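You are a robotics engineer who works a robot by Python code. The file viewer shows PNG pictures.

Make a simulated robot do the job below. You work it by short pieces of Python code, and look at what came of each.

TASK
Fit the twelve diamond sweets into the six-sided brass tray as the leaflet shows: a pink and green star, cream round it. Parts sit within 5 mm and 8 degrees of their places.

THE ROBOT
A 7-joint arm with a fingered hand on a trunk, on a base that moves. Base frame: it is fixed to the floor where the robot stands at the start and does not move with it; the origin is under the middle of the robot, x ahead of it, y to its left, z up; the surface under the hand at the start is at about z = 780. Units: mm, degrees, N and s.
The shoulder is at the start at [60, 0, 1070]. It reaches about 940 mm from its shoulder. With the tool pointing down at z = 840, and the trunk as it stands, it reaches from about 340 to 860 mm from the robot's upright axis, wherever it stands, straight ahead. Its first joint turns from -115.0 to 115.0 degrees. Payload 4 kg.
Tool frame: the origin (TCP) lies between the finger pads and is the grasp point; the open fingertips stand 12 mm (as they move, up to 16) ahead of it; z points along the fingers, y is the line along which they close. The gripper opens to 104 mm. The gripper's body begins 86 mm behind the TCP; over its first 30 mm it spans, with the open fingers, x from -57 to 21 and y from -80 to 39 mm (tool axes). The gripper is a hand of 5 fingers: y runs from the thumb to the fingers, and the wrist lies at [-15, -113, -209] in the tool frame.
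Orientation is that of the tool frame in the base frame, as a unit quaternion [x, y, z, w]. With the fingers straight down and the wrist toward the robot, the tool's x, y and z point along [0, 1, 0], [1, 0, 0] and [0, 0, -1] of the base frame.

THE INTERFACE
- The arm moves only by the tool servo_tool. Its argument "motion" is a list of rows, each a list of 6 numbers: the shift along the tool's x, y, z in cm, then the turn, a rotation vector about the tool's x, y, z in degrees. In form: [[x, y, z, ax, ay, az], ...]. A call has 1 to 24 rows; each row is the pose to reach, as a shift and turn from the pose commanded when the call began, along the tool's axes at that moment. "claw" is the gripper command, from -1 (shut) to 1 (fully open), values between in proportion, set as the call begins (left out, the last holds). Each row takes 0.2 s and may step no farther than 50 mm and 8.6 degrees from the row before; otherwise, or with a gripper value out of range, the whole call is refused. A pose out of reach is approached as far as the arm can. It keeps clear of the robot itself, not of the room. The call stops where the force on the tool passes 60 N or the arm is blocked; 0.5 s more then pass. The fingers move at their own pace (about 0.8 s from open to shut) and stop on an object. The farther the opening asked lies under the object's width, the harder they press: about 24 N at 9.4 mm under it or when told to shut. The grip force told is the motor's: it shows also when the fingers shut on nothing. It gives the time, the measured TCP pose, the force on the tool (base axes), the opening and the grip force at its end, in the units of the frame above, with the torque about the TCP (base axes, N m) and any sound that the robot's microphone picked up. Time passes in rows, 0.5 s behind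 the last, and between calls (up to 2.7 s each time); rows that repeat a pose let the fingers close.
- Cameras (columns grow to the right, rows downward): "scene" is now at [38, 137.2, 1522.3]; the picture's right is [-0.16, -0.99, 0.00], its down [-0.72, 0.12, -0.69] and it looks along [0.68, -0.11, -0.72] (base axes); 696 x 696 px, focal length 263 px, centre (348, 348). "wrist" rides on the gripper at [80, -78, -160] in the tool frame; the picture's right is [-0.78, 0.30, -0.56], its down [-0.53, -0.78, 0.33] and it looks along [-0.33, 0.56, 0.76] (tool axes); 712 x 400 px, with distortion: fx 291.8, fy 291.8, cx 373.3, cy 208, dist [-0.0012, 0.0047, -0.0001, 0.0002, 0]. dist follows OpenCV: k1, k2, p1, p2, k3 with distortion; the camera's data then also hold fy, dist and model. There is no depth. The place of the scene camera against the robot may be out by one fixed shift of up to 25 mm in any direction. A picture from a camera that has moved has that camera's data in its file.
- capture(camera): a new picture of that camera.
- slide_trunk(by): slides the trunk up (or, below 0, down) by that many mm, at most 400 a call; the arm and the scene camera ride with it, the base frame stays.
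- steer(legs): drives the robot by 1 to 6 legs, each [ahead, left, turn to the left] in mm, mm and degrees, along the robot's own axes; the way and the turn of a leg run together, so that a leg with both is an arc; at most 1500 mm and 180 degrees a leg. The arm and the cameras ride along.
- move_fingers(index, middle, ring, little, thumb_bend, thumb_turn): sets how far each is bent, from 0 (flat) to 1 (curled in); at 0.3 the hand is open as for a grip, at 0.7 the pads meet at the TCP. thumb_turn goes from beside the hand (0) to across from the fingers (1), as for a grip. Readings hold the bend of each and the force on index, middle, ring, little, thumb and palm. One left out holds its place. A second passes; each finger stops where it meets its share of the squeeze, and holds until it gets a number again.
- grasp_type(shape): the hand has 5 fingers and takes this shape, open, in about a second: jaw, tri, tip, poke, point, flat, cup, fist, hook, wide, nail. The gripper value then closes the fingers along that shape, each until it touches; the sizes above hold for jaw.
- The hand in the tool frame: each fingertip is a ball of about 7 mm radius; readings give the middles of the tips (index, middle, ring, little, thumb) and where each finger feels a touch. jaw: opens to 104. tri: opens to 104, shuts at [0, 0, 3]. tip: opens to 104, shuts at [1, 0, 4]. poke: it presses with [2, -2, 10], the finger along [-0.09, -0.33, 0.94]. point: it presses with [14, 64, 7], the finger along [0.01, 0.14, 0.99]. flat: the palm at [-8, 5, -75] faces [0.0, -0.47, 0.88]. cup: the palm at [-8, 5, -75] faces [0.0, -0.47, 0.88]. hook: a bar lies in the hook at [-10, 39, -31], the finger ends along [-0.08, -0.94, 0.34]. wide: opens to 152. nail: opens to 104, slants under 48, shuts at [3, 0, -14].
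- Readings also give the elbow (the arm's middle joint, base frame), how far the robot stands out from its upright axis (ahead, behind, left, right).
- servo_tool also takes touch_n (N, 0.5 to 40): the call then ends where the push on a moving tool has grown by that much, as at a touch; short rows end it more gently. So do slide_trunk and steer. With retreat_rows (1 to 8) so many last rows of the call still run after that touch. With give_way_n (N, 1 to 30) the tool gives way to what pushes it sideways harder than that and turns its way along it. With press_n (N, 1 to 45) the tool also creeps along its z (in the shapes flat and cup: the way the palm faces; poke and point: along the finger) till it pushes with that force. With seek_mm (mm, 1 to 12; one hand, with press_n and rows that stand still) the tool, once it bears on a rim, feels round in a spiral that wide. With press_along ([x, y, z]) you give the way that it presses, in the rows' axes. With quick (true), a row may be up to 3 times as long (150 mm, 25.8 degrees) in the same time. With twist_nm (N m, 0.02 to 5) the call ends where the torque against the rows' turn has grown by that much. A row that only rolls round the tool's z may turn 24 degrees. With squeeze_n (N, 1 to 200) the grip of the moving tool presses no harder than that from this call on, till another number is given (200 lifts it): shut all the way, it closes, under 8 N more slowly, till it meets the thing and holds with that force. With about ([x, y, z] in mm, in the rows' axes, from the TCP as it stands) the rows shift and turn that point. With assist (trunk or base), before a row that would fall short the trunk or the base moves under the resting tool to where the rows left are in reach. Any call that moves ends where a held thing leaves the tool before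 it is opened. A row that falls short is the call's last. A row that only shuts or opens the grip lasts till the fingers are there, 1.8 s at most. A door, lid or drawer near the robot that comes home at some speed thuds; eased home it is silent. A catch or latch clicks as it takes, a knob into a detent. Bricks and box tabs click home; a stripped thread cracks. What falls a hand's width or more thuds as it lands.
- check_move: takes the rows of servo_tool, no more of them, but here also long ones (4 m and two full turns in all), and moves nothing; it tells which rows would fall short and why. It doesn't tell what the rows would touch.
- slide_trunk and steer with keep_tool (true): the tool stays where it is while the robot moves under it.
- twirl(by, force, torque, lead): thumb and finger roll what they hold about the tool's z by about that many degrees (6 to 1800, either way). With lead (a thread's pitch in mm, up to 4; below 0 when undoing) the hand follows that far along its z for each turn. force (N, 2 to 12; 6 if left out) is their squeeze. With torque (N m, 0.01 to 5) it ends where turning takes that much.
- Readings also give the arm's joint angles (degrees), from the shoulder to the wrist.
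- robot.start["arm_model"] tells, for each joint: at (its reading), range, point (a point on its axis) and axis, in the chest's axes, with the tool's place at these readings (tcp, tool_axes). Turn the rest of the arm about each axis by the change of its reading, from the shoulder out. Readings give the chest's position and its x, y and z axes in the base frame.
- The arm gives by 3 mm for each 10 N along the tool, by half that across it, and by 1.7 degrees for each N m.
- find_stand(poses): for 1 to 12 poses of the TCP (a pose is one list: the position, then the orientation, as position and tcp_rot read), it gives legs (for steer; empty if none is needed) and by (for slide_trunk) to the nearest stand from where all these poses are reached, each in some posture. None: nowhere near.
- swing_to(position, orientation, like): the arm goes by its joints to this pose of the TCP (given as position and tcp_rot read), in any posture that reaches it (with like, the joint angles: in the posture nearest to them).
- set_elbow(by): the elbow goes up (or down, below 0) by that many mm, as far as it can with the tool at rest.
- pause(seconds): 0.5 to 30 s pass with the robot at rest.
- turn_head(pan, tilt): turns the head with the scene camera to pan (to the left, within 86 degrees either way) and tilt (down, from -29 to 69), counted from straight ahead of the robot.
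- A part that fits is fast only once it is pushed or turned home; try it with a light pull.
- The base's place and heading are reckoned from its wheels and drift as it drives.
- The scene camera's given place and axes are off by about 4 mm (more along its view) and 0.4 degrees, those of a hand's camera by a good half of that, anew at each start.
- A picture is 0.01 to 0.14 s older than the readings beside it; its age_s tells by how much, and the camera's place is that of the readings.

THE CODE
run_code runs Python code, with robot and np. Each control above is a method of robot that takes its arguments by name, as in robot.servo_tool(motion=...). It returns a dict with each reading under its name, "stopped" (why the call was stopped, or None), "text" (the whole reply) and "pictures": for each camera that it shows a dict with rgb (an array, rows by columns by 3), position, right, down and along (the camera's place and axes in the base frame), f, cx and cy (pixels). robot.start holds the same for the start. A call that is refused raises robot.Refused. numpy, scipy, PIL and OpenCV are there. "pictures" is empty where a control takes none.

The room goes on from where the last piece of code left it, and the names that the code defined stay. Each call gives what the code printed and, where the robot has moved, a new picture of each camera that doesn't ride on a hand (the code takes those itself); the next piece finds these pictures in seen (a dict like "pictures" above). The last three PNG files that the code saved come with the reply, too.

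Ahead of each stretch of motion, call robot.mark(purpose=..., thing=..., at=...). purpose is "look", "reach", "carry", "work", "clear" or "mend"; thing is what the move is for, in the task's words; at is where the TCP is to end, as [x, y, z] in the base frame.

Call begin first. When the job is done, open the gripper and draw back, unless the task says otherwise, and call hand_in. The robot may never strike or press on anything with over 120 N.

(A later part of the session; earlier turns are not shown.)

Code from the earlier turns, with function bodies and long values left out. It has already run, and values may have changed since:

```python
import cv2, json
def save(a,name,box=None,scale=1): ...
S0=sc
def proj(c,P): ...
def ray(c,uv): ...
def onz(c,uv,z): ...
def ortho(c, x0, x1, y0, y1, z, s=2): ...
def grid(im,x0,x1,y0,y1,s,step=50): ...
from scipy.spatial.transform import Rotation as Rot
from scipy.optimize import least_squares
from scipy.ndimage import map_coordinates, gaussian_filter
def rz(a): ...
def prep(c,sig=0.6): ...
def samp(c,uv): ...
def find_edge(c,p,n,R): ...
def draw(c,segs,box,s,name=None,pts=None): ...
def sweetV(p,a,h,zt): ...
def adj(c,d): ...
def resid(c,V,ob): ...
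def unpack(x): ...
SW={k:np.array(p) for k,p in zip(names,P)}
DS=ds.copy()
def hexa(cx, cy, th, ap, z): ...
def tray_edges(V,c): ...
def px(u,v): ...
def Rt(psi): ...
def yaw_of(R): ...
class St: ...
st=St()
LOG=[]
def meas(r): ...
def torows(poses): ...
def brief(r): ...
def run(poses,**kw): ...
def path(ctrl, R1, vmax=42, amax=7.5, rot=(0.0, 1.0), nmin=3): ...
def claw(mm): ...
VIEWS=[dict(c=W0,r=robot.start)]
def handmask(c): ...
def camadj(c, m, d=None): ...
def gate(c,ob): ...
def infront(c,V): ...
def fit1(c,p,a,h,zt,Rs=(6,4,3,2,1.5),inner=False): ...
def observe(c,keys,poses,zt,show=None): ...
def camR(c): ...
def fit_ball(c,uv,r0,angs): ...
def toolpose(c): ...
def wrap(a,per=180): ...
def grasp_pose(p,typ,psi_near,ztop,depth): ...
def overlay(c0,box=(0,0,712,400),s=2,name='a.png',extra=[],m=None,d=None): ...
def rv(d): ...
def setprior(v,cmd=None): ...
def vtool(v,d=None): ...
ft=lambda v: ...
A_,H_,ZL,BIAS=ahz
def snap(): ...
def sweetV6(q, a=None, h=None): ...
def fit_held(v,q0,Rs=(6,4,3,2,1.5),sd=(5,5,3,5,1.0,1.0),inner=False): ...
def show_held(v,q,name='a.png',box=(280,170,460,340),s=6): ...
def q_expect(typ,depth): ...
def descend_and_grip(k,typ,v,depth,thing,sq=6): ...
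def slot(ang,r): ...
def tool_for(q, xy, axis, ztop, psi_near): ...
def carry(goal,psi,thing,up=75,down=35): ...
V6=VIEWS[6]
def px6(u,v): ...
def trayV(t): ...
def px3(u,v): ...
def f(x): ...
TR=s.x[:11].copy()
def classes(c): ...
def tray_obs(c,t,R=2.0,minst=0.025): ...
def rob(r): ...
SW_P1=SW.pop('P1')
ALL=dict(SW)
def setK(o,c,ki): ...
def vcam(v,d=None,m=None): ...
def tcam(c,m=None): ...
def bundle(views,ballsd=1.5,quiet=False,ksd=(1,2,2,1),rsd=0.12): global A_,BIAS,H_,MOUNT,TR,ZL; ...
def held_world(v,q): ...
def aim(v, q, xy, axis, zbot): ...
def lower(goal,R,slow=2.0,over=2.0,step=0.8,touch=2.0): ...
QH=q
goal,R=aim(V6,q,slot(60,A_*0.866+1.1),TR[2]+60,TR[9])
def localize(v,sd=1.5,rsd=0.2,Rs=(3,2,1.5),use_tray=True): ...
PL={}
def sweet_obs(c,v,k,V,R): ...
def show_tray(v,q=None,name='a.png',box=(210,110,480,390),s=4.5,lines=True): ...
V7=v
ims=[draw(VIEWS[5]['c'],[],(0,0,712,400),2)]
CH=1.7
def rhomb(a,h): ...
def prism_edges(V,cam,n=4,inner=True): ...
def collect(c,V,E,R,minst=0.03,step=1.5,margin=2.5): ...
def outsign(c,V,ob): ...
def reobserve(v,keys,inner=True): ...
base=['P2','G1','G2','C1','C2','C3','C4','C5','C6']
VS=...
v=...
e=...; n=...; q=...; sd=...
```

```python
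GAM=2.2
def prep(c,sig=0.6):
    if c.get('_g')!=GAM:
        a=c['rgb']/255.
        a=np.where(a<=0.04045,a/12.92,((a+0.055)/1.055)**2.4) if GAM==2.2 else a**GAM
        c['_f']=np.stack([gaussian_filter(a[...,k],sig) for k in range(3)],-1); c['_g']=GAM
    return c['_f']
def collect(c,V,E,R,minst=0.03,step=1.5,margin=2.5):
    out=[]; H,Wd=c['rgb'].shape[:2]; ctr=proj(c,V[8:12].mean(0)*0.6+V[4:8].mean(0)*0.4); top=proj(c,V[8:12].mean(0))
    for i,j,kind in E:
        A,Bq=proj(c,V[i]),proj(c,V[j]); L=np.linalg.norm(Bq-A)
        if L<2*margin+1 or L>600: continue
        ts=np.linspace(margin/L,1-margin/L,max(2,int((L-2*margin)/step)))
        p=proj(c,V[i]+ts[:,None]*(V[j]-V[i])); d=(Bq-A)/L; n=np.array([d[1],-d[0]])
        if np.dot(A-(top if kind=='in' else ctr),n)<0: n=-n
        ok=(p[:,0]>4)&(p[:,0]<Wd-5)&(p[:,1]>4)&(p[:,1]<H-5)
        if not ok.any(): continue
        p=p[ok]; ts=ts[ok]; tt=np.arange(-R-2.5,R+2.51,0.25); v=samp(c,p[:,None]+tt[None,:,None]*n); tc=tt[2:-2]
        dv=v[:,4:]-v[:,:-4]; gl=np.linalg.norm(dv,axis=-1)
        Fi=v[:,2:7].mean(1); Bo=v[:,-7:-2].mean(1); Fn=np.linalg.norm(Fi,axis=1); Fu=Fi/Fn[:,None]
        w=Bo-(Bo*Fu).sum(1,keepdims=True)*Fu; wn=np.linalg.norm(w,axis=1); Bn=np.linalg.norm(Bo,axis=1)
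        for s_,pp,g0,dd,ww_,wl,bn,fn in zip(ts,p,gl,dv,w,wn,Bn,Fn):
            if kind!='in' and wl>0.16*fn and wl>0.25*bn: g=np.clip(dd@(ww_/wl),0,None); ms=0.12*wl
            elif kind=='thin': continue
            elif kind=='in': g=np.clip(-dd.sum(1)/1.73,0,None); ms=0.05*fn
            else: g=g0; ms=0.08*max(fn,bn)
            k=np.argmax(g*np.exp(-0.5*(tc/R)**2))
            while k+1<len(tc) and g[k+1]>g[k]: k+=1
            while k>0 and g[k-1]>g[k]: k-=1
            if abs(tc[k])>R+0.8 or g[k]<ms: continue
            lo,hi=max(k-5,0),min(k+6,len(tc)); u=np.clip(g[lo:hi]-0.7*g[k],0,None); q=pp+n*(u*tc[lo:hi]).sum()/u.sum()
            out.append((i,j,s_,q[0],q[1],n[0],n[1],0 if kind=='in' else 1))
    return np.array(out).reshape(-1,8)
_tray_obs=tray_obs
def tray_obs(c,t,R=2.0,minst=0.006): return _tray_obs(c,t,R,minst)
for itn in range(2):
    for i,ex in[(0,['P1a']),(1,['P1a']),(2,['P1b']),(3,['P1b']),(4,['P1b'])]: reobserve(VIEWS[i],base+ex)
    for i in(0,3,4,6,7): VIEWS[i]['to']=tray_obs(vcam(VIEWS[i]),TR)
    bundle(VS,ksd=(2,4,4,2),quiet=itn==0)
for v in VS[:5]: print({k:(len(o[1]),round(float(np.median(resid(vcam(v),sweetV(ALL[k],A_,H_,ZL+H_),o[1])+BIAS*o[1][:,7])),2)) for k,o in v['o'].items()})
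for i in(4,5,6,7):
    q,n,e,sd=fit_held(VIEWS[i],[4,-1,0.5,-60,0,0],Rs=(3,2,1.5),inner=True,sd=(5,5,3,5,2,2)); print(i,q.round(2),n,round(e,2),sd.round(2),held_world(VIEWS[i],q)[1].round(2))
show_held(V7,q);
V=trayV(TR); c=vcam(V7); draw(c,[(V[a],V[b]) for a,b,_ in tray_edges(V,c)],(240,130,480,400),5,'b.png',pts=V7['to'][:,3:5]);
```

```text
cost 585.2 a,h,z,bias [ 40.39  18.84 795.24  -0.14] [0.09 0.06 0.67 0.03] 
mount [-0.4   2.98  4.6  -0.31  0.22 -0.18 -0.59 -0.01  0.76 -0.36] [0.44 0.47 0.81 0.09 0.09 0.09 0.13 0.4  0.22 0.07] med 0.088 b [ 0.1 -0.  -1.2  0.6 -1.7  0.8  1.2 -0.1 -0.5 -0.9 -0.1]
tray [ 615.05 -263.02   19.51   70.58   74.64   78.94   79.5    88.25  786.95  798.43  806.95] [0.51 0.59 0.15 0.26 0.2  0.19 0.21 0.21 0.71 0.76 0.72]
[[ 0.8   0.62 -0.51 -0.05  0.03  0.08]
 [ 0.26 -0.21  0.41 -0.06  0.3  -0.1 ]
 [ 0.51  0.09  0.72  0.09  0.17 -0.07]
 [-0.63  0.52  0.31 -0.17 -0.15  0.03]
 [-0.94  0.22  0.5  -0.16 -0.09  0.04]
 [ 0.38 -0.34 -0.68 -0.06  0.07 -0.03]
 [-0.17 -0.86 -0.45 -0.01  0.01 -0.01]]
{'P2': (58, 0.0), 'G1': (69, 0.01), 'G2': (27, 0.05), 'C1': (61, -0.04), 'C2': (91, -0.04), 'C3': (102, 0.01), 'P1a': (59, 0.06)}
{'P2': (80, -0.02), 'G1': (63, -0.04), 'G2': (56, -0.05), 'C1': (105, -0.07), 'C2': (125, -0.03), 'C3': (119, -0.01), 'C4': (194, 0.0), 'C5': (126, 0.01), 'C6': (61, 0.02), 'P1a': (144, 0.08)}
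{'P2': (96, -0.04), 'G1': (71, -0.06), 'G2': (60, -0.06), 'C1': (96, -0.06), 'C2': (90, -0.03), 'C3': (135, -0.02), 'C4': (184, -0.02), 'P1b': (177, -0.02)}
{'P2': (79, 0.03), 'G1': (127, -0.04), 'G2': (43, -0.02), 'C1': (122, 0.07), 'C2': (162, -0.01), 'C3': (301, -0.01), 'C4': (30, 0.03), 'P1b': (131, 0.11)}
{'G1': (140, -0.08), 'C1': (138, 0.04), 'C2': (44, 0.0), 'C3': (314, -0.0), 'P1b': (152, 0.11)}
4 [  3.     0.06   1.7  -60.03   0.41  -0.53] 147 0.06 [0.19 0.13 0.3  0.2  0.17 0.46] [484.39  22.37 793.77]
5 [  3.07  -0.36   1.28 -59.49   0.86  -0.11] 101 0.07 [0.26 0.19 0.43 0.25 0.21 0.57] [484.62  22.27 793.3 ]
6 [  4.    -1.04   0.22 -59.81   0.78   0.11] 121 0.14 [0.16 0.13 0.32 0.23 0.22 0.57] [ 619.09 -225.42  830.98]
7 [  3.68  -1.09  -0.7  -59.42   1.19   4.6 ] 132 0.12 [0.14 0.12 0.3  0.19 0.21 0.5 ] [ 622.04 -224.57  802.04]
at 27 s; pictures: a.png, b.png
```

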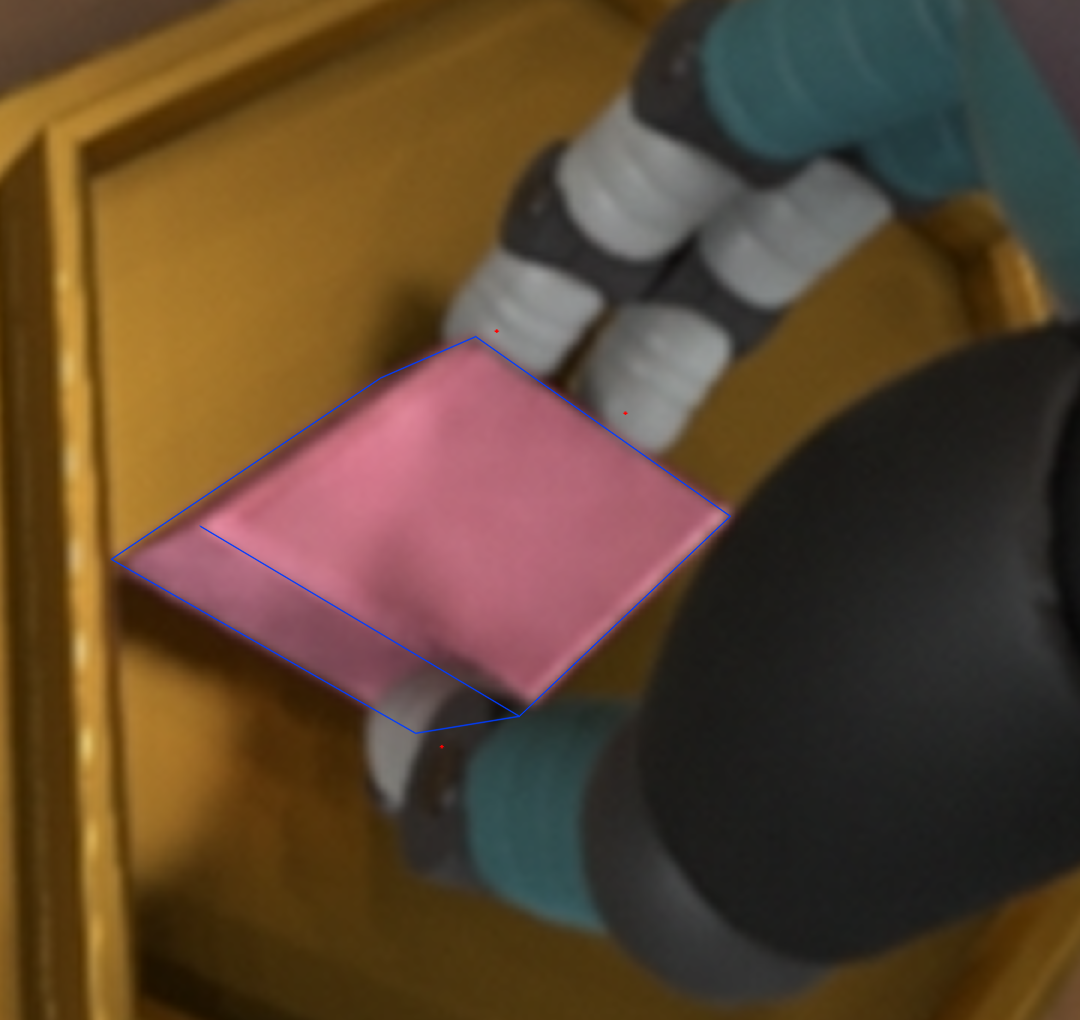

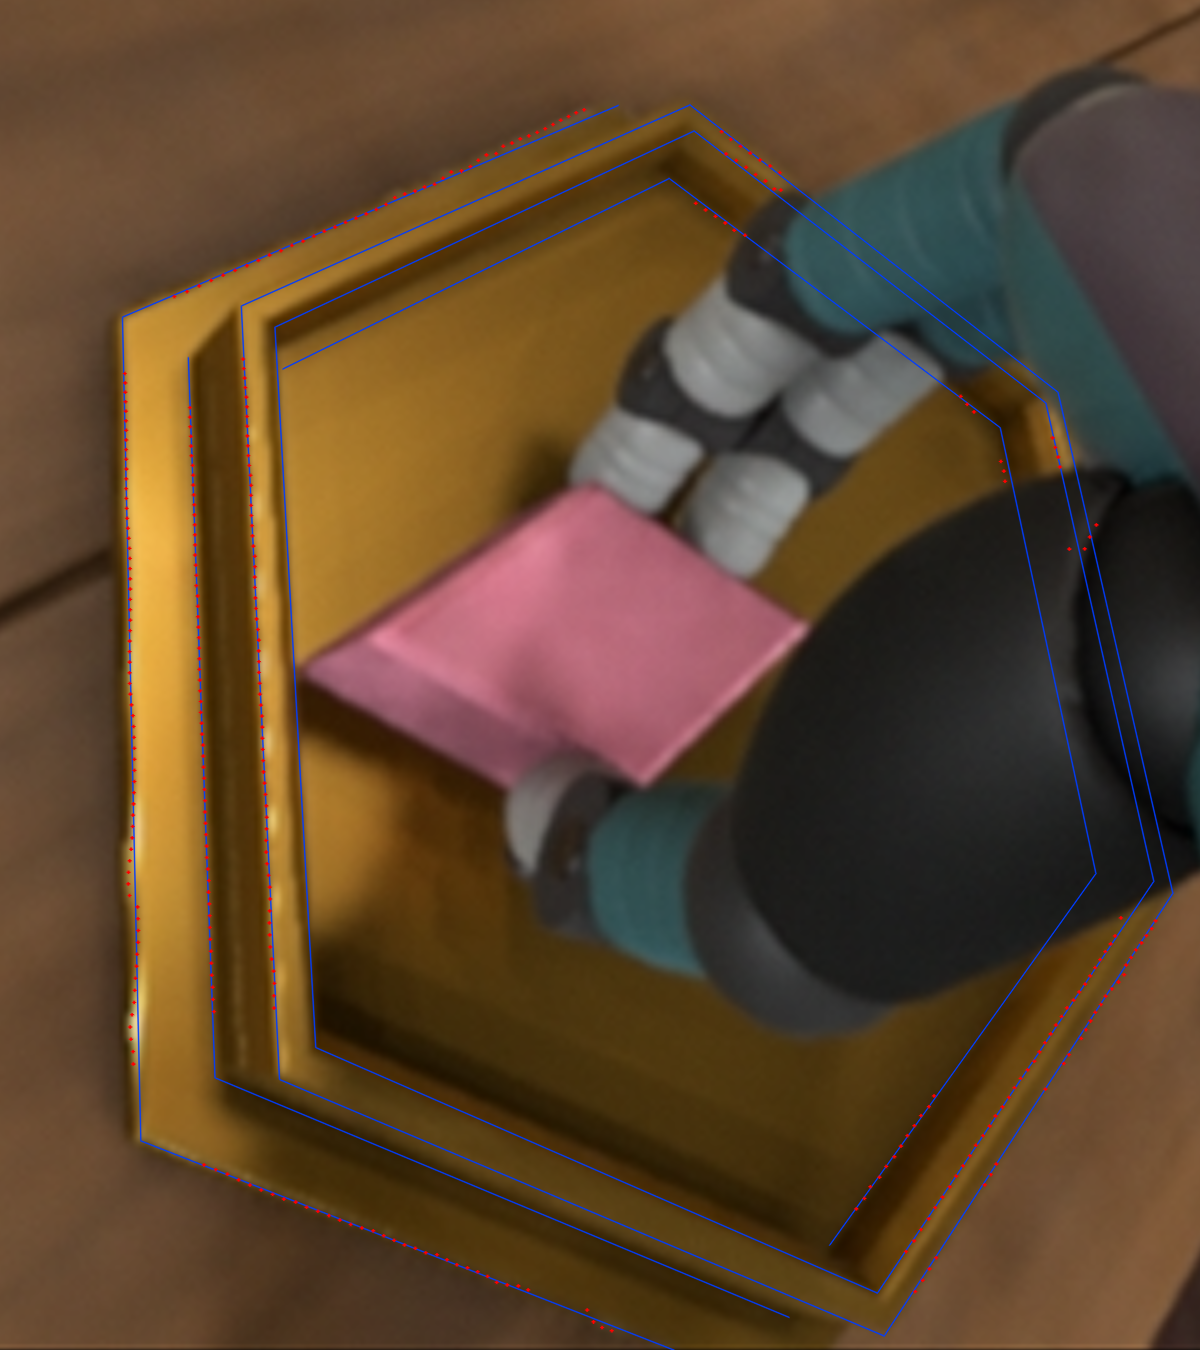

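```python
import re
def run(poses,**kw):
    rows=[[float(v) for v in row] for row in torows(poses)]
    p0,R0=st.p.copy(),st.R.copy()
    r=robot.servo_tool(motion=rows,**kw); st.last=r; LOG.append(r)
    if r['stopped']:
        pm,Rm=meas(r); mm=re.search(r'row (\d+)',r['stopped'])
        if mm and "row's line" in r['stopped']:
            k=int(mm.group(1))-1; allp=[(p0,R0)]+list(poses); a,b=allp[k][0],allp[k+1][0]; d=b-a
            st.p=a+d*np.dot(pm-a,d)/max(np.dot(d,d),1e-9); st.R=allp[k+1][1]
        else: st.p,st.R=pm,Rm
    else: st.p,st.R=np.array(poses[-1][0],float),poses[-1][1]
    brief(r); return r
st.p=np.array([goal[0],goal[1],820.3]); st.R=R
QH=q.copy(); top,bot,ax,up=held_world(V7,q); mid=(top+bot)/2; tgt=slot(60,35.8); d=tgt-mid[:2]; print(mid,tgt,d,ax)
Rn=rz(wrap(TR[2]+60-ax)*0.5)@st.R
poses=[(st.p+np.r_[d*0.5,0],Rn),(st.p+np.r_[d,-0.4],Rn)]+[(st.p+np.r_[d,-z],Rn) for z in np.arange(1.1,6,0.7)]
robot.mark(purpose='carry',thing='pink diamond sweet',at=[float(x) for x in st.p+np.r_[d,-3]])
r=run(poses,touch_n=3.5)
v=snap(); print(localize(v)); q,n,e,sd=fit_held(v,[4,-1,0,-60,0.5,1],Rs=(3,2,1.5),inner=True,sd=(5,0.5,3,5,2,2)); print('held',q.round(2),n,round(e,2)); print(held_world(v,q),tgt,vtool(v)[0])
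show_tray(v,q); show_held(v,q,'b.png');
```

```text
[ 621.70986883 -225.25387739  811.43024916] [ 621.56837351 -227.8170632 ] [-0.14149532 -2.56318581] -100.21280453480804
t 29.5 pos [ 619.5 -230.4  814.4] yaw -40.8 z [-0.001 -0.003 -1.   ] F [-0.3, -0.9, 2.0] open 29.1 grip 6.1 stopped None
  err [-0.4  1.1  0.1] tips [[9.1, 22.4, 5.3], [-9.5, 21.8, 3.9], [-25.5, -4.7, -65.4], [-36.9, -5.8, -71.0], [-0.9, -24.6, 2.5]] ff [3.3, 2.6, 0.1, 0.0, 6.0, 0.1] q [11.2, 50.8, -12.2, 90.1, 135.5, -7.7, -112.6]
   ['touch: [[9.2, 17.0, 4.8], [-8.9, 17.3, 4.2], -, -, [-0.1, -19.4, 3.1]]']
(array([ 0.75, -0.29,  0.1 , -0.03,  0.02,  0.07]), array([0.12, 0.06, 0.15, 0.1 , 0.12, 0.08]), 370, {})
held [  3.87  -1.22  -0.5  -59.73  -0.03   1.78] 135 0.12
(array([ 622.00115471, -227.58778068,  815.69875817]), array([ 622.35952485, -227.20301811,  796.86725836]), np.float64(-100.57737814183459), array([-0.01902294, -0.0204239 ,  0.99961042])) [ 621.56837351 -227.8170632 ] [ 620.38898931 -231.31038825  815.21112267]
at 29 s; pictures: scene, a.png, b.png
```

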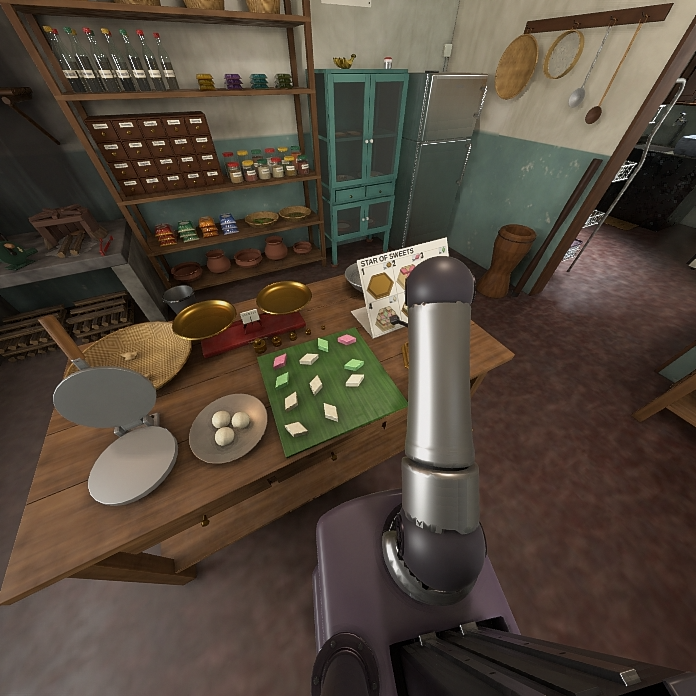

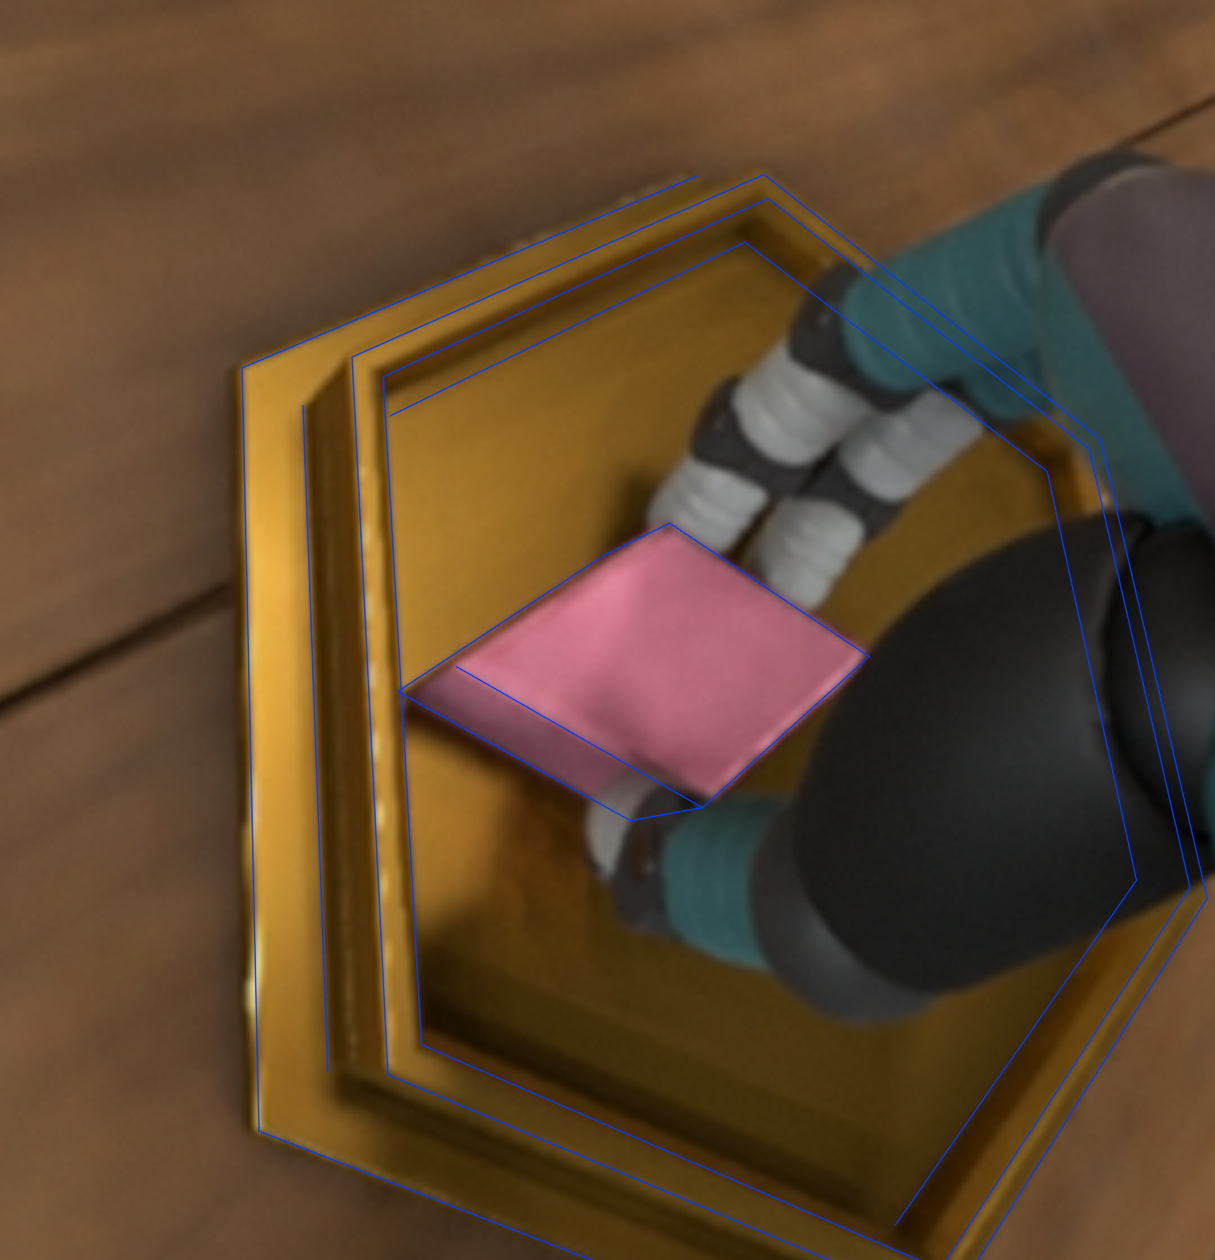

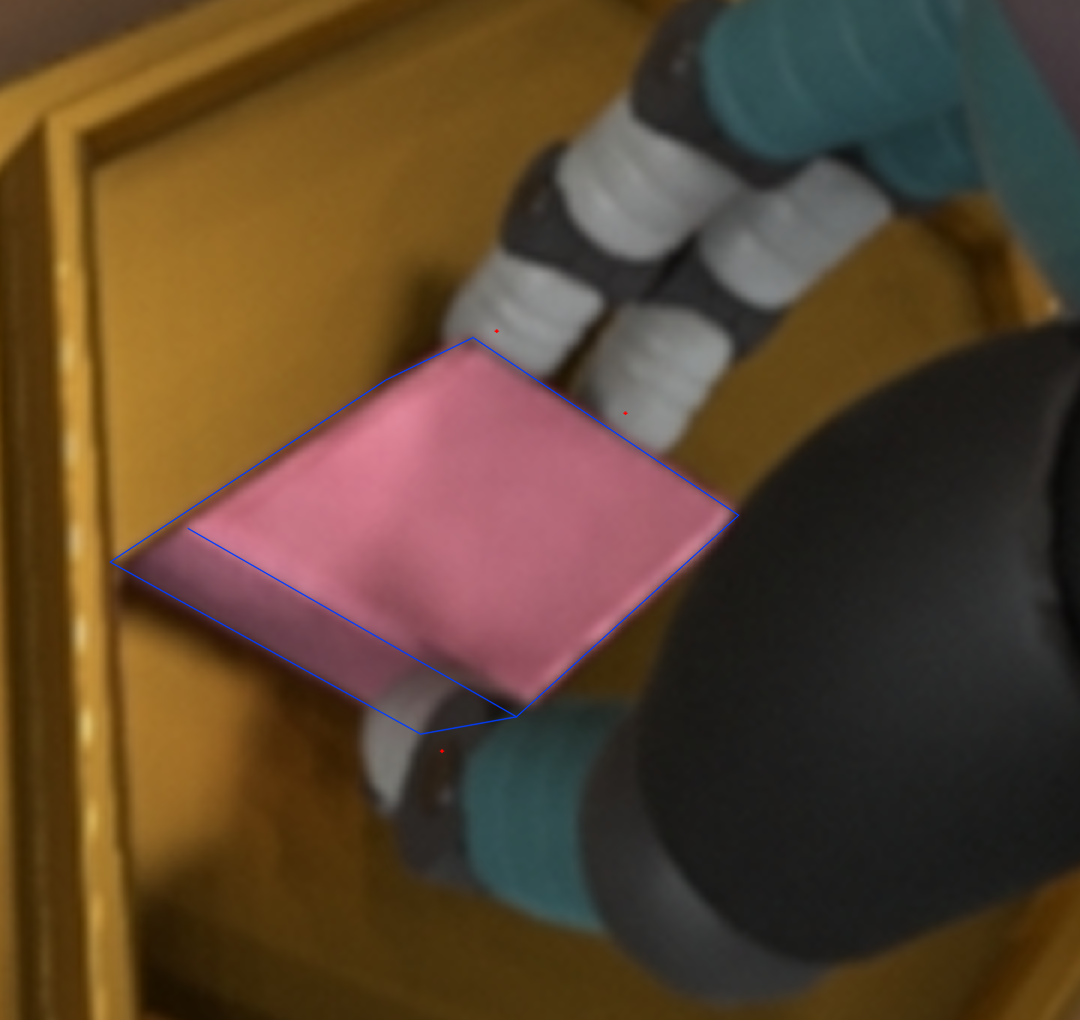

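```python
V8=v; QH=q.copy()
def release(thing,op=46,up=30,hold=1):
    g=st.p+[0,0,up]
    robot.mark(purpose='clear',thing=thing,at=[float(x) for x in g])
    poses=[(st.p.copy(),st.R)]*hold+[(st.p+[0,0,up*f],st.R) for f in(0.1,0.4,0.78,1.0)]
    return run(poses,claw=claw(op))
r=release('pink diamond sweet',49)
v=snap(); print(localize(v))
TR[9]=796.8; TR[3]=72.0
ALL['tP1']=np.array([622.2,-227.4,79.4])
p,n,e=fit1(vcam(v),ALL['tP1'],A_,H_,TR[9]+H_,Rs=(4,3,2,1.5),inner=True); print(p,n,e); PL['tP1']=ALL['tP1']=p
def polar(p,ang):
    d=rz(-(TR[2]+ang))[:2,:2]@(p[:2]-TR[:2]); return np.r_[d,wrap(p[2]-TR[2]-ang)].round(2)
print(polar(p,60))
show_tray(v); V9=v
```

```text
t 31.8 pos [ 620.  -231.3  844.4] yaw -40.8 z [-0.001 -0.003 -1.   ] F [-0.6, 0.3, -0.6] open 48.5 grip 0.0 stopped None
  err [0.1 0.2 0.1] tips [[9.1, 31.9, 5.0], [-8.7, 31.7, 4.9], [-24.9, -6.9, -54.6], [-36.4, -7.8, -61.7], [0.3, -32.8, 3.9]] ff [0.0, 0.0, 0.0, 0.0, 0.0, 0.0] q [14.7, 46.7, -7.4, 90.7, 134.6, -11.7, -115.1]
(array([-0.25, -0.05, -0.44, -0.09,  0.14,  0.05]), array([0.2 , 0.09, 0.19, 0.12, 0.14, 0.09]), 326, {})
[ 622.31745526 -227.20478448   78.91151024] 160 0.19827121152041285
[36.54 -0.63 -0.6 ]
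at 32 s; pictures: scene, a.png
```

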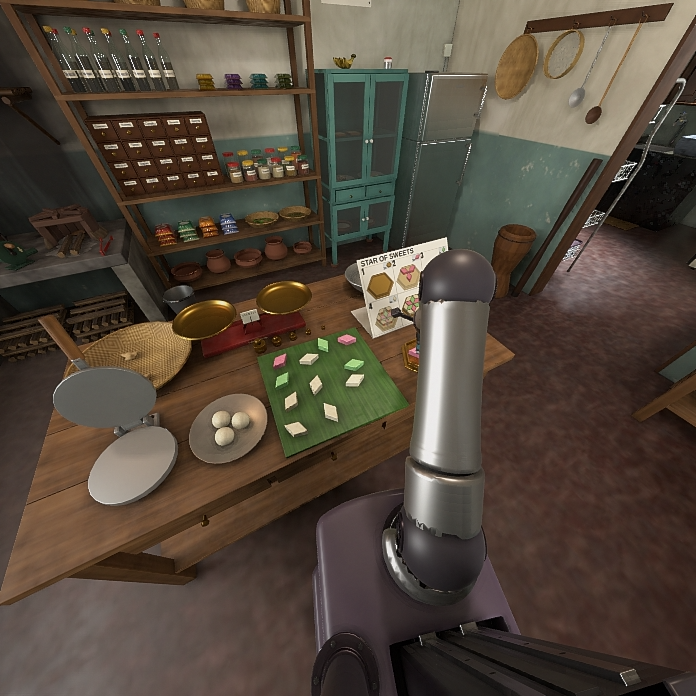

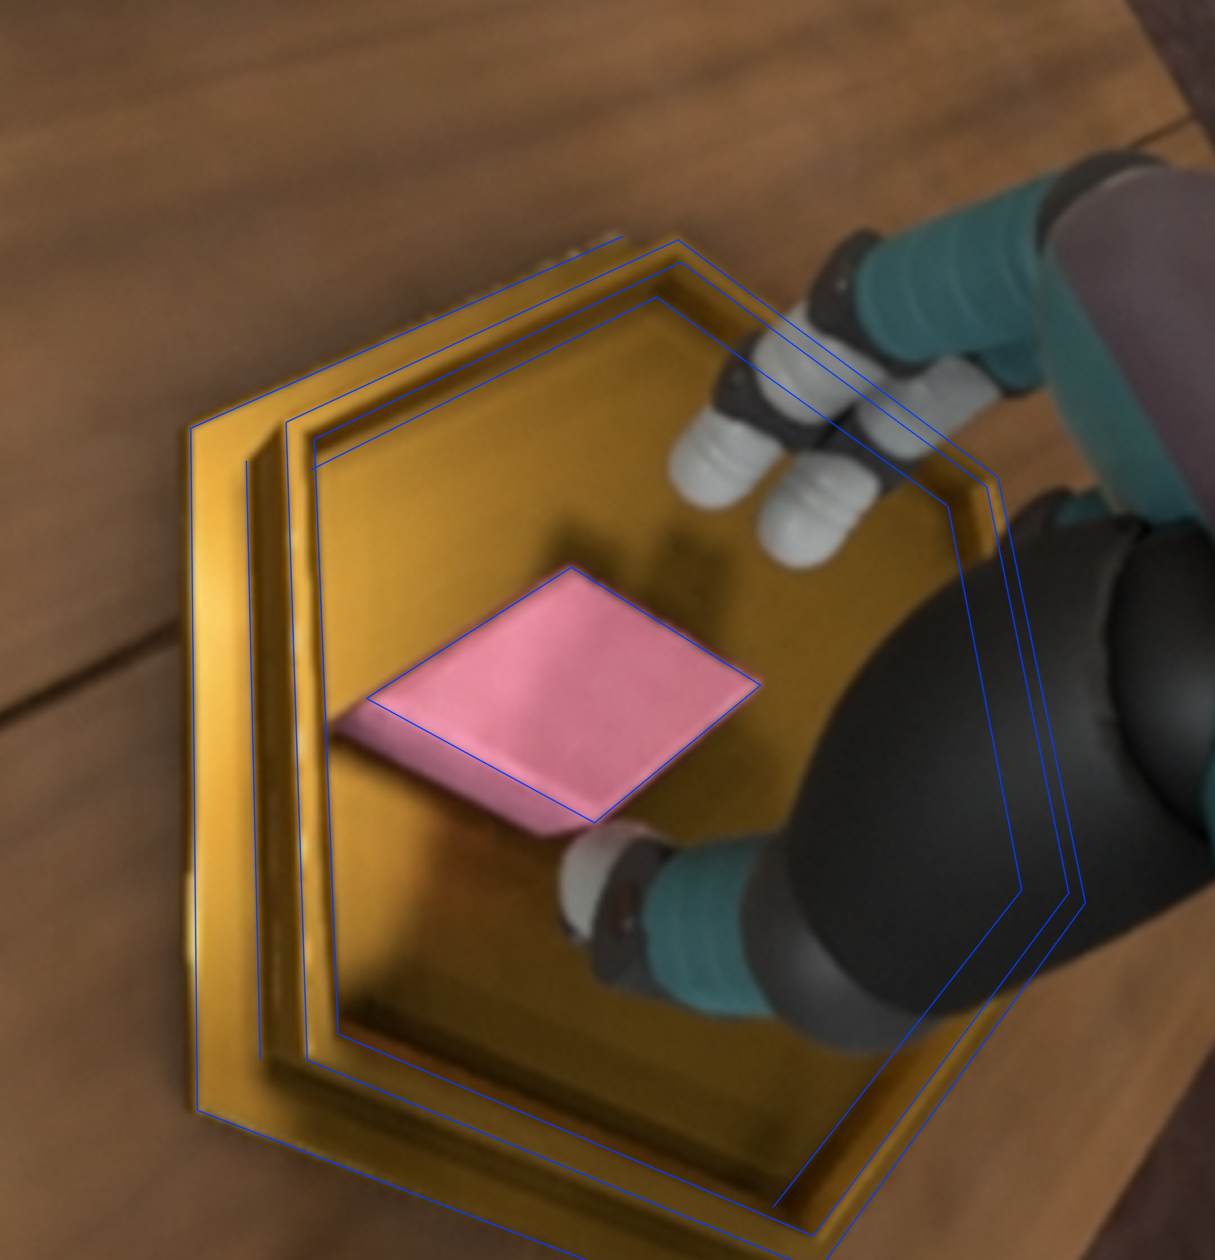

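```python
def tri(obs):
    A=np.zeros((3,3)); b=np.zeros(3)
    for c,uv in obs:
        d=ray(c,np.array(uv,float)); d/=np.linalg.norm(d); M=np.eye(3)-np.outer(d,d); A+=M; b+=M@c['position']
    return np.linalg.solve(A,b)
print('BL',tri([(vcam(VIEWS[0]),(285.5,131)),(vcam(VIEWS[3]),(344,37))]).round(0))
print('TL',tri([(vcam(VIEWS[1]),(695,0)),(vcam(VIEWS[2]),(700,-3)),(adj(S0,np.r_[DS[:3]*0+[-20,0,5],0,0,0]),(357,260))]).round(0))
print('BR',onz(vcam(VIEWS[3]),np.array([486,32.5]),783).round(0))
for k in SW: SW[k]=ALL[k].copy()
def grasp_pose(p,typ,psi_near,ztop,depth):
    psi=p[2]-60 if typ=='A' else p[2]+60
    psi=psi_near+wrap(psi-psi_near); R=Rt(psi); sx=3.6 if typ=='A' else -4.0
    return np.array([p[0],p[1],ztop-depth+3.9])+R@[sx,1.0,0],psi
def q_expect(typ,depth): return np.array([-(3.6 if typ=='A' else -4.0),-1.0,3.9-depth,60 if typ=='A' else -60,0,0])
def clearance(k,typ,psi_near,op=49):
    gp,psi=grasp_pose(SW[k],typ,psi_near,ZL+H_,3.6); R=Rt(psi); y=op/2+8
    tips=np.array([[9,y,0],[-8.7,y,0],[0,-y-1,0]])@R.T+gp; out=[]
    for o,p in SW.items():
        if o==k: continue
        poly=sweetV(p,A_,H_,0)[:4,:2].astype(np.float32)
        out.append((round(min(-cv2.pointPolygonTest(poly,(float(t[0]),float(t[1])),True) for t in tips)-7.5,1),o))
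    return round(psi,1),min(out) if out else None
for k in SW: print(k,SW[k].round(1),'A',clearance(k,'A',0),'B',clearance(k,'B',0))
```

```text
BL [741. -88. 786.]
TL [ 926.  -49. 1036.]
BR [ 881. -517.  783.]
P2 [730.6  20.2  80.2] A (np.float64(20.2), (52.9, 'G2')) B (np.float64(-39.8), (51.2, 'G2'))
P3 [664.2 274.6 -38.1] A (np.float64(81.9), (33.6, 'C2')) B (np.float64(21.9), (21.7, 'G3'))
G1 [602.7  15.7  95.7] A (np.float64(35.7), (16.9, 'C1')) B (np.float64(-24.3), (9.7, 'C1'))
G2 [717.5 113.3  26. ] A (np.float64(-34.0), (20.2, 'C2')) B (np.float64(86.0), (23.7, 'P2'))
G3 [580.3 264.5 -33. ] A (np.float64(87.0), (42.1, 'P3')) B (np.float64(27.0), (22.2, 'P3'))
C1 [536.1  24.8 -70.1] A (np.float64(49.9), (25.5, 'G1')) B (np.float64(-10.1), (8.2, 'G1'))
C2 [655.  169.5 -74.6] A (np.float64(45.4), (46.0, 'P3')) B (np.float64(-14.6), (22.4, 'G2'))
C3 [537.9 154.3 -12.8] A (np.float64(-72.8), (28.2, 'C5')) B (np.float64(47.2), (46.7, 'C5'))
C4 [431.3 118.9  30.4] A (np.float64(-29.6), (51.7, 'C6')) B (np.float64(-89.6), (53.5, 'C6'))
C5 [486.3 235.5 -28.1] A (np.float64(-88.1), (32.2, 'C3')) B (np.float64(31.9), (37.4, 'G3'))
C6 [391.7 222.9  66.7] A (np.float64(6.7), (26.9, 'C5')) B (np.float64(-53.3), (48.2, 'C4'))
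at 32 s; pictures: none, as the robot has not moved
```

```python
DEPTH=3.6
NAME={'P':'pink diamond sweet','G':'green diamond sweet','C':'cream diamond sweet'}
def sweet_obs(c,v,k,V,R): return gate(c,collect(c,V,prism_edges(V,c,inner=True),R))
def reach(k,typ,psi_near,bow=(0,0,0),op=49):
    gp,psi=grasp_pose(SW[k],typ,psi_near,ZL+H_,DEPTH); hv=gp+[0,0,30]
    robot.mark(purpose='reach',thing=NAME[k[0]],at=[float(x) for x in gp])
    b=np.array(bow,float)
    r=run(path([st.p+[0,0,30]+0.15*(hv-st.p)+b,hv+[0,0,45]+b*0.5,hv],Rt(psi),rot=(0.02,0.92),vmax=42),claw=claw(op))
    v=snap(); own=SW.pop(k)
    # first the other sweets and the tray fix the camera, then the wanted one is fitted by itself
    SW[k]=own; p,n,e=fit1(vcam(v),own,A_,H_,ZL+H_,Rs=(6,4,3,2,1.5),inner=True)
    ok=n>70 and e<0.4 and np.linalg.norm(p[:2]-own[:2])<4 and abs(wrap(p[2]-own[2]))<3
    if not ok: SW.pop(k)
    print('loc',localize(v,Rs=(4,3,2,1.5),use_tray=False)); SW[k]=own
    p,n,e=fit1(vcam(v),own,A_,H_,ZL+H_,Rs=(4,3,2,1.5),inner=True); print('target',(p-own).round(2),n,round(e,2),'ok',ok)
    if ok: SW[k]=p
    return v,ok
def show_leaf(v,name='a.png'):
    c=vcam(v); segs=[]
    for k,p in SW.items():
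        V=sweetV(p,A_,H_,ZL+H_)
        if infront(c,V): segs+=[(V[i],V[j]) for i,j,_ in prism_edges(V,c)]
    draw(c,segs,(0,0,712,400),1.6,name)
def grip(k,typ,v,sq=6):
    gp,psi=grasp_pose(SW[k],typ,yaw_of(st.R),ZL+H_,DEPTH)
    tp,tR=vtool(v); goal=st.p+(gp-tp); psi=yaw_of(st.R)+psi-yaw_of(tR)
    robot.mark(purpose='reach',thing=NAME[k[0]],at=[float(x) for x in goal])
    r=run(path([[goal[0],goal[1],(goal[2]+st.p[2])/2+5],goal],Rt(psi),vmax=14),touch_n=5)
    v=snap(); qe=q_expect(typ,DEPTH); q,n,e,sd=fit_held(v,qe,inner=True,sd=(5,5,0.7,5,0.3,0.3)); print('before closing',q.round(1),n,round(e,2))
    dq=q-qe
    if r['stopped'] or n<60 or e>0.4 or abs(dq[0])>2.5 or abs(dq[1])>4 or abs(dq[3])>5 or max(r['finger forces'])>1:
        print('NOT closing'); show_held(v,q,'b.png'); return v,None
    r=run([(st.p,st.R)],claw=-1,squeeze_n=sq)
    v=snap(); print('loc',localize(v,use_tray=False)); zs=vtool(v)[0][2]-(ZL+H_)
    q[2]=zs; q,n,e,sd=fit_held(v,q,Rs=(3,2,1.5),inner=True,sd=(5,5,0.3,5,0.5,0.5)); print('zs %.2f'%zs,'held',q.round(2),n,round(e,2),'finger mid %.2f'%ymid(r)); show_held(v,q,'b.png')
    return v,q
def ymid(r):
    t=np.array(r['fingertips']); return ((t[0,1]+t[1,1])/2+t[4,1])/2
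v,ok=reach('P2','A',20,bow=(-35,10,0)); show_leaf(v)
if ok: v,q=grip('P2','A',v)
```

```text
t 34.5 pos [729.1  25.8 845.1] yaw 20.1 z [-0.008 -0.004 -1.   ] F [-0.6, 0.1, -0.5] open 48.5 grip 0.0 stopped None
  err [-1.2  1.9  0.7] tips [[9.1, 31.9, 5.0], [-8.7, 31.7, 4.9], [-24.9, -6.9, -54.6], [-36.4, -7.8, -61.7], [0.3, -32.8, 3.9]] ff [0.1, 0.0, 0.0, 0.0, 0.1, 0.0] q [31.2, 69.0, 54.6, 71.5, 116.6, -30.1, -168.8]
loc (array([-1.04,  0.58,  1.29, -0.21, -0.04,  0.25]), array([0.11, 0.06, 0.12, 0.06, 0.09, 0.03]), 0, {'G2': 106, 'C2': 301, 'P2': 140})
target [-0.15 -0.22  0.14] 139 0.16 ok True
t 36.2 pos [732.5  24.5 812.1] yaw 20.1 z [-0.007 -0.003 -1.   ] F [0.0, -0.8, 0.0] open 48.5 grip 0.1 stopped None
  err [ 0.2  2.5 -0.7] tips [[9.1, 31.9, 5.0], [-8.7, 31.7, 4.9], [-24.9, -6.9, -54.6], [-36.4, -7.8, -61.7], [0.3, -32.8, 3.9]] ff [0.0, 0.0, 0.0, 0.0, 0.1, 0.0] q [30.5, 72.1, 52.9, 70.4, 114.5, -27.7, -168.2]
before closing [-2.6 -0.8  0.3 59.8 -0.  -0.3] 147 0.12
t 37.8 pos [732.4  24.4 812. ] yaw 20.2 z [-0.007 -0.003 -1.   ] F [-0.2, -0.1, 0.4] open 29.1 grip 6.1 stopped None
  err [ 0.1  2.4 -0.8] tips [[9.5, 20.3, 4.3], [-9.1, 22.1, 4.0], [-24.6, -6.2, -60.7], [-35.2, -7.4, -66.0], [0.2, -24.6, 2.7]] ff [4.8, 2.3, 0.1, 0.0, 7.0, 0.1] q [30.5, 72.1, 52.9, 70.4, 114.5, -27.6, -168.2]
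   ['touch: [[9.2, 15.8, 4.3], [-8.5, 15.4, 3.8], -, -, [0.4, -18.8, 2.7]]']
loc (array([-2.06, -0.51,  2.11, -0.29, -0.21,  0.05]), array([0.08, 0.03, 0.11, 0.05, 0.07, 0.04]), 0, {'G2': 247, 'C2': 292, 'P2': 114})
zs 0.61 held [-2.99 -0.71  0.43 61.81  0.13 -0.27] 112 0.19 finger mid -1.70
at 38 s; pictures: scene, a.png, b.png
```

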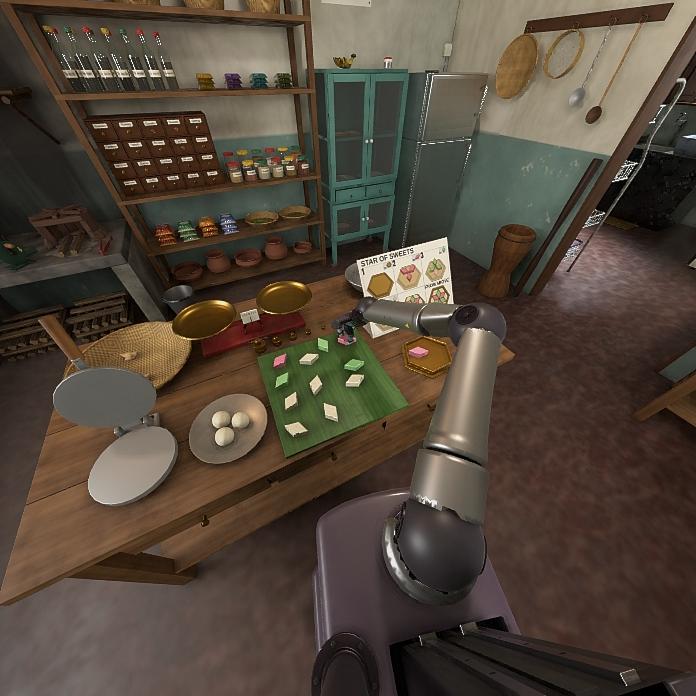

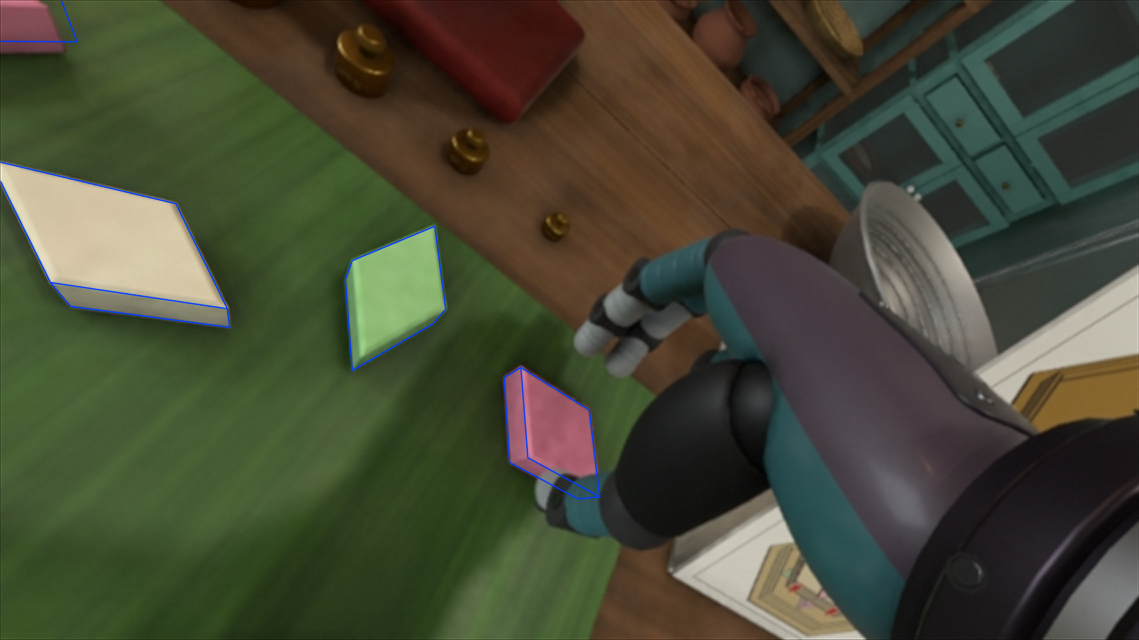

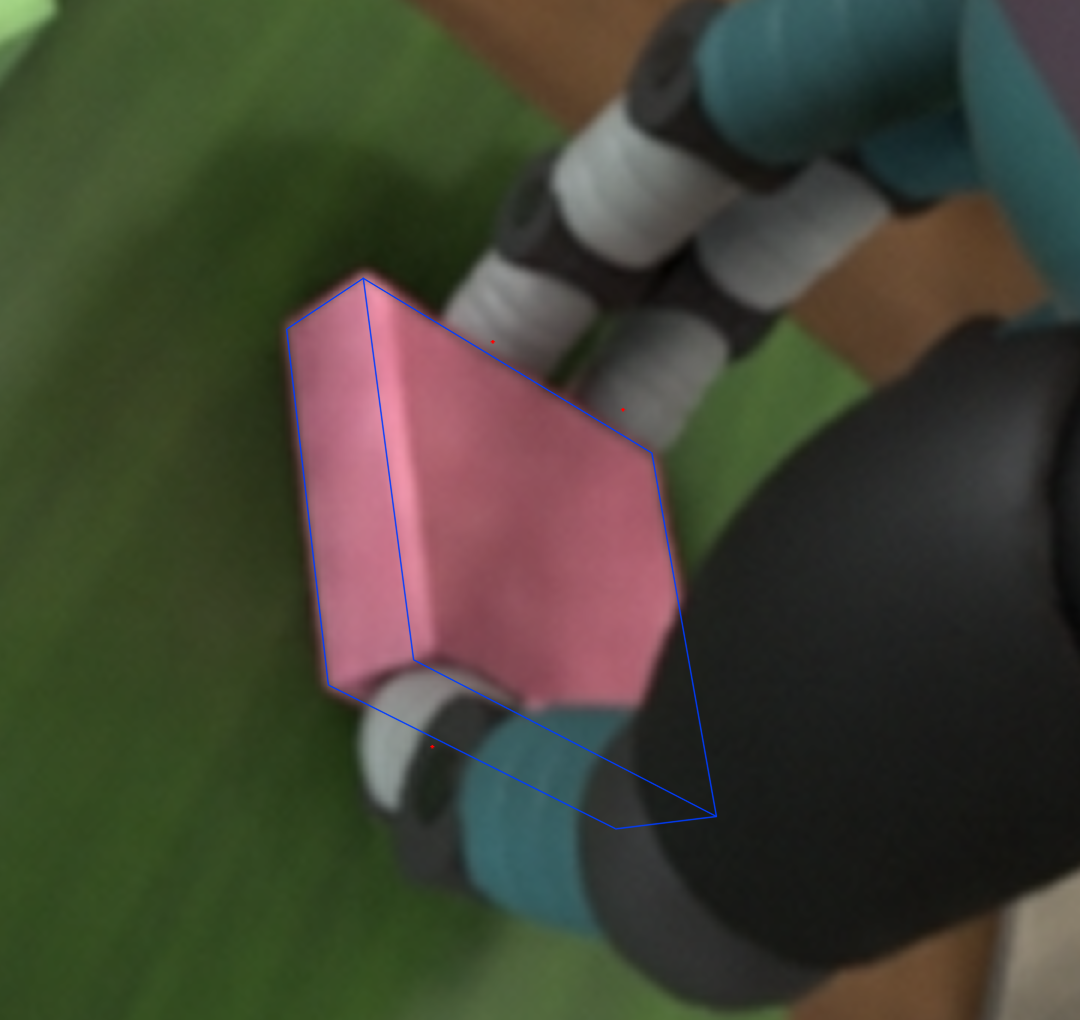

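```python
QH=q.copy(); SW.pop('P2')
from scipy.spatial import ConvexHull
def planes(V):
    e=ConvexHull(V).equations; _,i=np.unique(np.round(e,3),axis=0,return_index=True); return e[np.sort(i)]
def wall_planes():
    V=trayV(TR); out=[]
    for i in range(6):
        j=(i+1)%6; out.append(planes(V[[i,j,6+i,6+j,12+i,12+j,18+i,18+j]]))
    return out
def cast(c,uv,bodies):
    d=ray(c,uv); C=c['position']; best=np.full(d.shape[:-1],1e9); idx=np.full(d.shape[:-1],-1); face=np.zeros(d.shape[:-1],int)
    for b,e in enumerate(bodies):
        den=d@e[:,:3].T; num=-(e[:,:3]@C+e[:,3]); t=num/np.where(abs(den)<1e-9,1e-9,den)
        tin=np.where(den<0,t,-1e9); t0=tin.max(-1); t1=np.where(den>0,t,1e9).min(-1)
        hit=(t0<t1)&(t0>0)&(t0<best); best=np.where(hit,t0,best); idx=np.where(hit,b,idx); face=np.where(hit,tin.argmax(-1),face)
    return idx,face,best
def heldV(v,q):
    p,R=vtool(v); return sweetV6(q)@R.T+p
def scene_bodies(v):
    ks=list(PL); Bd=[planes(sweetV(PL[k],A_,H_,TR[9]+H_)) for k in ks]
    if v.get('q') is not None: ks.append('held'); Bd.append(planes(heldV(v,v['q'])))
    return ks,Bd+wall_planes()
def sweet_obs(c,v,k,V,R):
    ob=gate(c,collect(c,V,prism_edges(V,c,inner=True),R))
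    if k not in PL or len(ob)==0: return ob
    ks,Bd=scene_bodies(v); me=ks.index(k); Bd[me]=planes(V)
    i=ob[:,0].astype(int); j=ob[:,1].astype(int); p=proj(c,V[i]+ob[:,2:3]*(V[j]-V[i])); n=ob[:,5:7]; t=np.stack([-n[:,1],n[:,0]],1)
    off=np.array([-3.5,-1.0,1.0,2.5,4.5]); uv=p[:,None]+off[None,:,None]*n[:,None]
    idx,face,_=cast(c,np.concatenate([uv,uv+2*t[:,None],uv-2*t[:,None]],1),Bd); idx=idx.reshape(len(p),3,5); face=face.reshape(len(p),3,5)
    ok=(idx[:,:,:2]==me).all((1,2))&(idx[:,:,2:]==idx[:,:1,2:3]).all((1,2))
    other=(idx[:,0,2]>=0)&(idx[:,0,2]!=me)
    ok&=~other|(face[:,0,2:]==face[:,0,2:3]).all(1)
    ok&=np.where(ob[:,7]==0,idx[:,0,2]==me,idx[:,0,2]!=me)
    return ob[ok]
def fit_placed(v,k,Rs=(3,2,1.5),sd=(1,1,1.5)):
    c=vcam(v); p0=PL[k].copy(); p=p0.copy(); zt=TR[9]+H_
    for R in Rs:
        ob=sweet_obs(c,v,k,sweetV(p,A_,H_,zt),R)
        if len(ob)<10: return p0,0,9,None
        s=least_squares(lambda x:np.r_[rob((resid(c,sweetV(x,A_,H_,zt),ob)+BIAS*ob[:,7])/0.4),(x-p0)/np.array(sd)],p); p=s.x
    return p,len(ob),np.median(abs(resid(c,sweetV(p,A_,H_,zt),ob)+BIAS*ob[:,7])),np.sqrt(np.diag(np.linalg.inv(s.jac.T@s.jac)))
ANG={'tP1':60}
def refit_held(v,q0,zsd=0.25):
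    q,n,e,sd=fit_held(v,q0,Rs=(3,2,1.5),inner=True,sd=(2,2,zsd,3,0.7,0.7)); return q,n,e
def look_tray(q0=None,update=False):
    v=snap(); v['q']=None
    if q0 is not None:
        q,n,e=refit_held(v,q0); v['q']=q; print('held',q.round(2),n,round(e,2),'change',(q-q0).round(2))
    print('loc',localize(v))
    for k in PL:
        p,n,e,sd=fit_placed(v,k); print('  ',k,polar(PL[k],ANG[k]),'->',polar(p,ANG[k]),n,round(e,2),None if sd is None else sd.round(2))
        if update and n>20: PL[k]=ALL[k]=p
    if q0 is not None:
        top,bot,ax,up=held_world(v,v['q']); print('held in world: underside',bot.round(2),'axis %.1f'%ax,'up',up.round(3))
    return v
def carry(goal,psi,thing,up=60,down=30,bow=(0,0,0)):
    robot.mark(purpose='carry',thing=thing,at=[float(x) for x in goal]); b=np.array(bow,float)
    return run(path([st.p+[0,0,up*0.6],st.p+[0,0,up+30]+b,goal+[0,0,down+15]+b,goal+[0,0,down*0.5],goal],Rt(psi),rot=(0.1,0.9),vmax=40))
goal,psi=tool_for(QH,slot(180,35.9),TR[2]+180,843,-40); print(goal,psi)
r=carry(goal,psi,NAME['P'],bow=(-30,0,0))
v=look_tray(QH); show_tray(v,v['q']); show_held(v,v['q'],'b.png');
```

```text
[ 583.75559202 -273.27780888  843.42843286] -42.29367530605168
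t 41.2 pos [ 584.2 -274.5  843.2] yaw -42.5 z [-0.003 -0.003 -1.   ] F [0.2, -0.9, -0.3] open 29.2 grip 5.4 stopped None
  err [ 0.4 -1.2 -0.2] tips [[9.5, 20.3, 4.3], [-9.5, 21.2, 3.9], [-24.9, -5.0, -64.2], [-37.3, -5.1, -71.4], [0.2, -24.6, 2.7]] ff [4.6, 2.2, 0.1, 0.0, 6.6, 0.0] q [36.5, 45.8, 14.6, 94.2, 100.6, -18.5, -94.7]
   ['touch: [[8.4, 16.6, 4.3], [-9.7, 16.7, 3.9], -, -, [-0.7, -18.4, 3.0]]']
held [-2.65 -1.09  0.13 60.8   0.62  0.16] 117 0.21 change [ 0.34 -0.38 -0.29 -1.01  0.49  0.43]
loc (array([ 0.06,  0.67,  0.88, -0.16,  0.53, -0.54]), array([0.1 , 0.09, 0.15, 0.09, 0.1 , 0.07]), 329, {'tP1': 157})
   tP1 [36.54 -0.63 -0.6 ] -> [36.52 -0.59 -0.58] 157 0.08 [0.04 0.05 0.1 ]
held in world: underside [ 580.85 -274.43  825.41] axis 17.9 up [ 0.018 -0.004  1.   ]
at 41 s; pictures: scene, a.png, b.png
```

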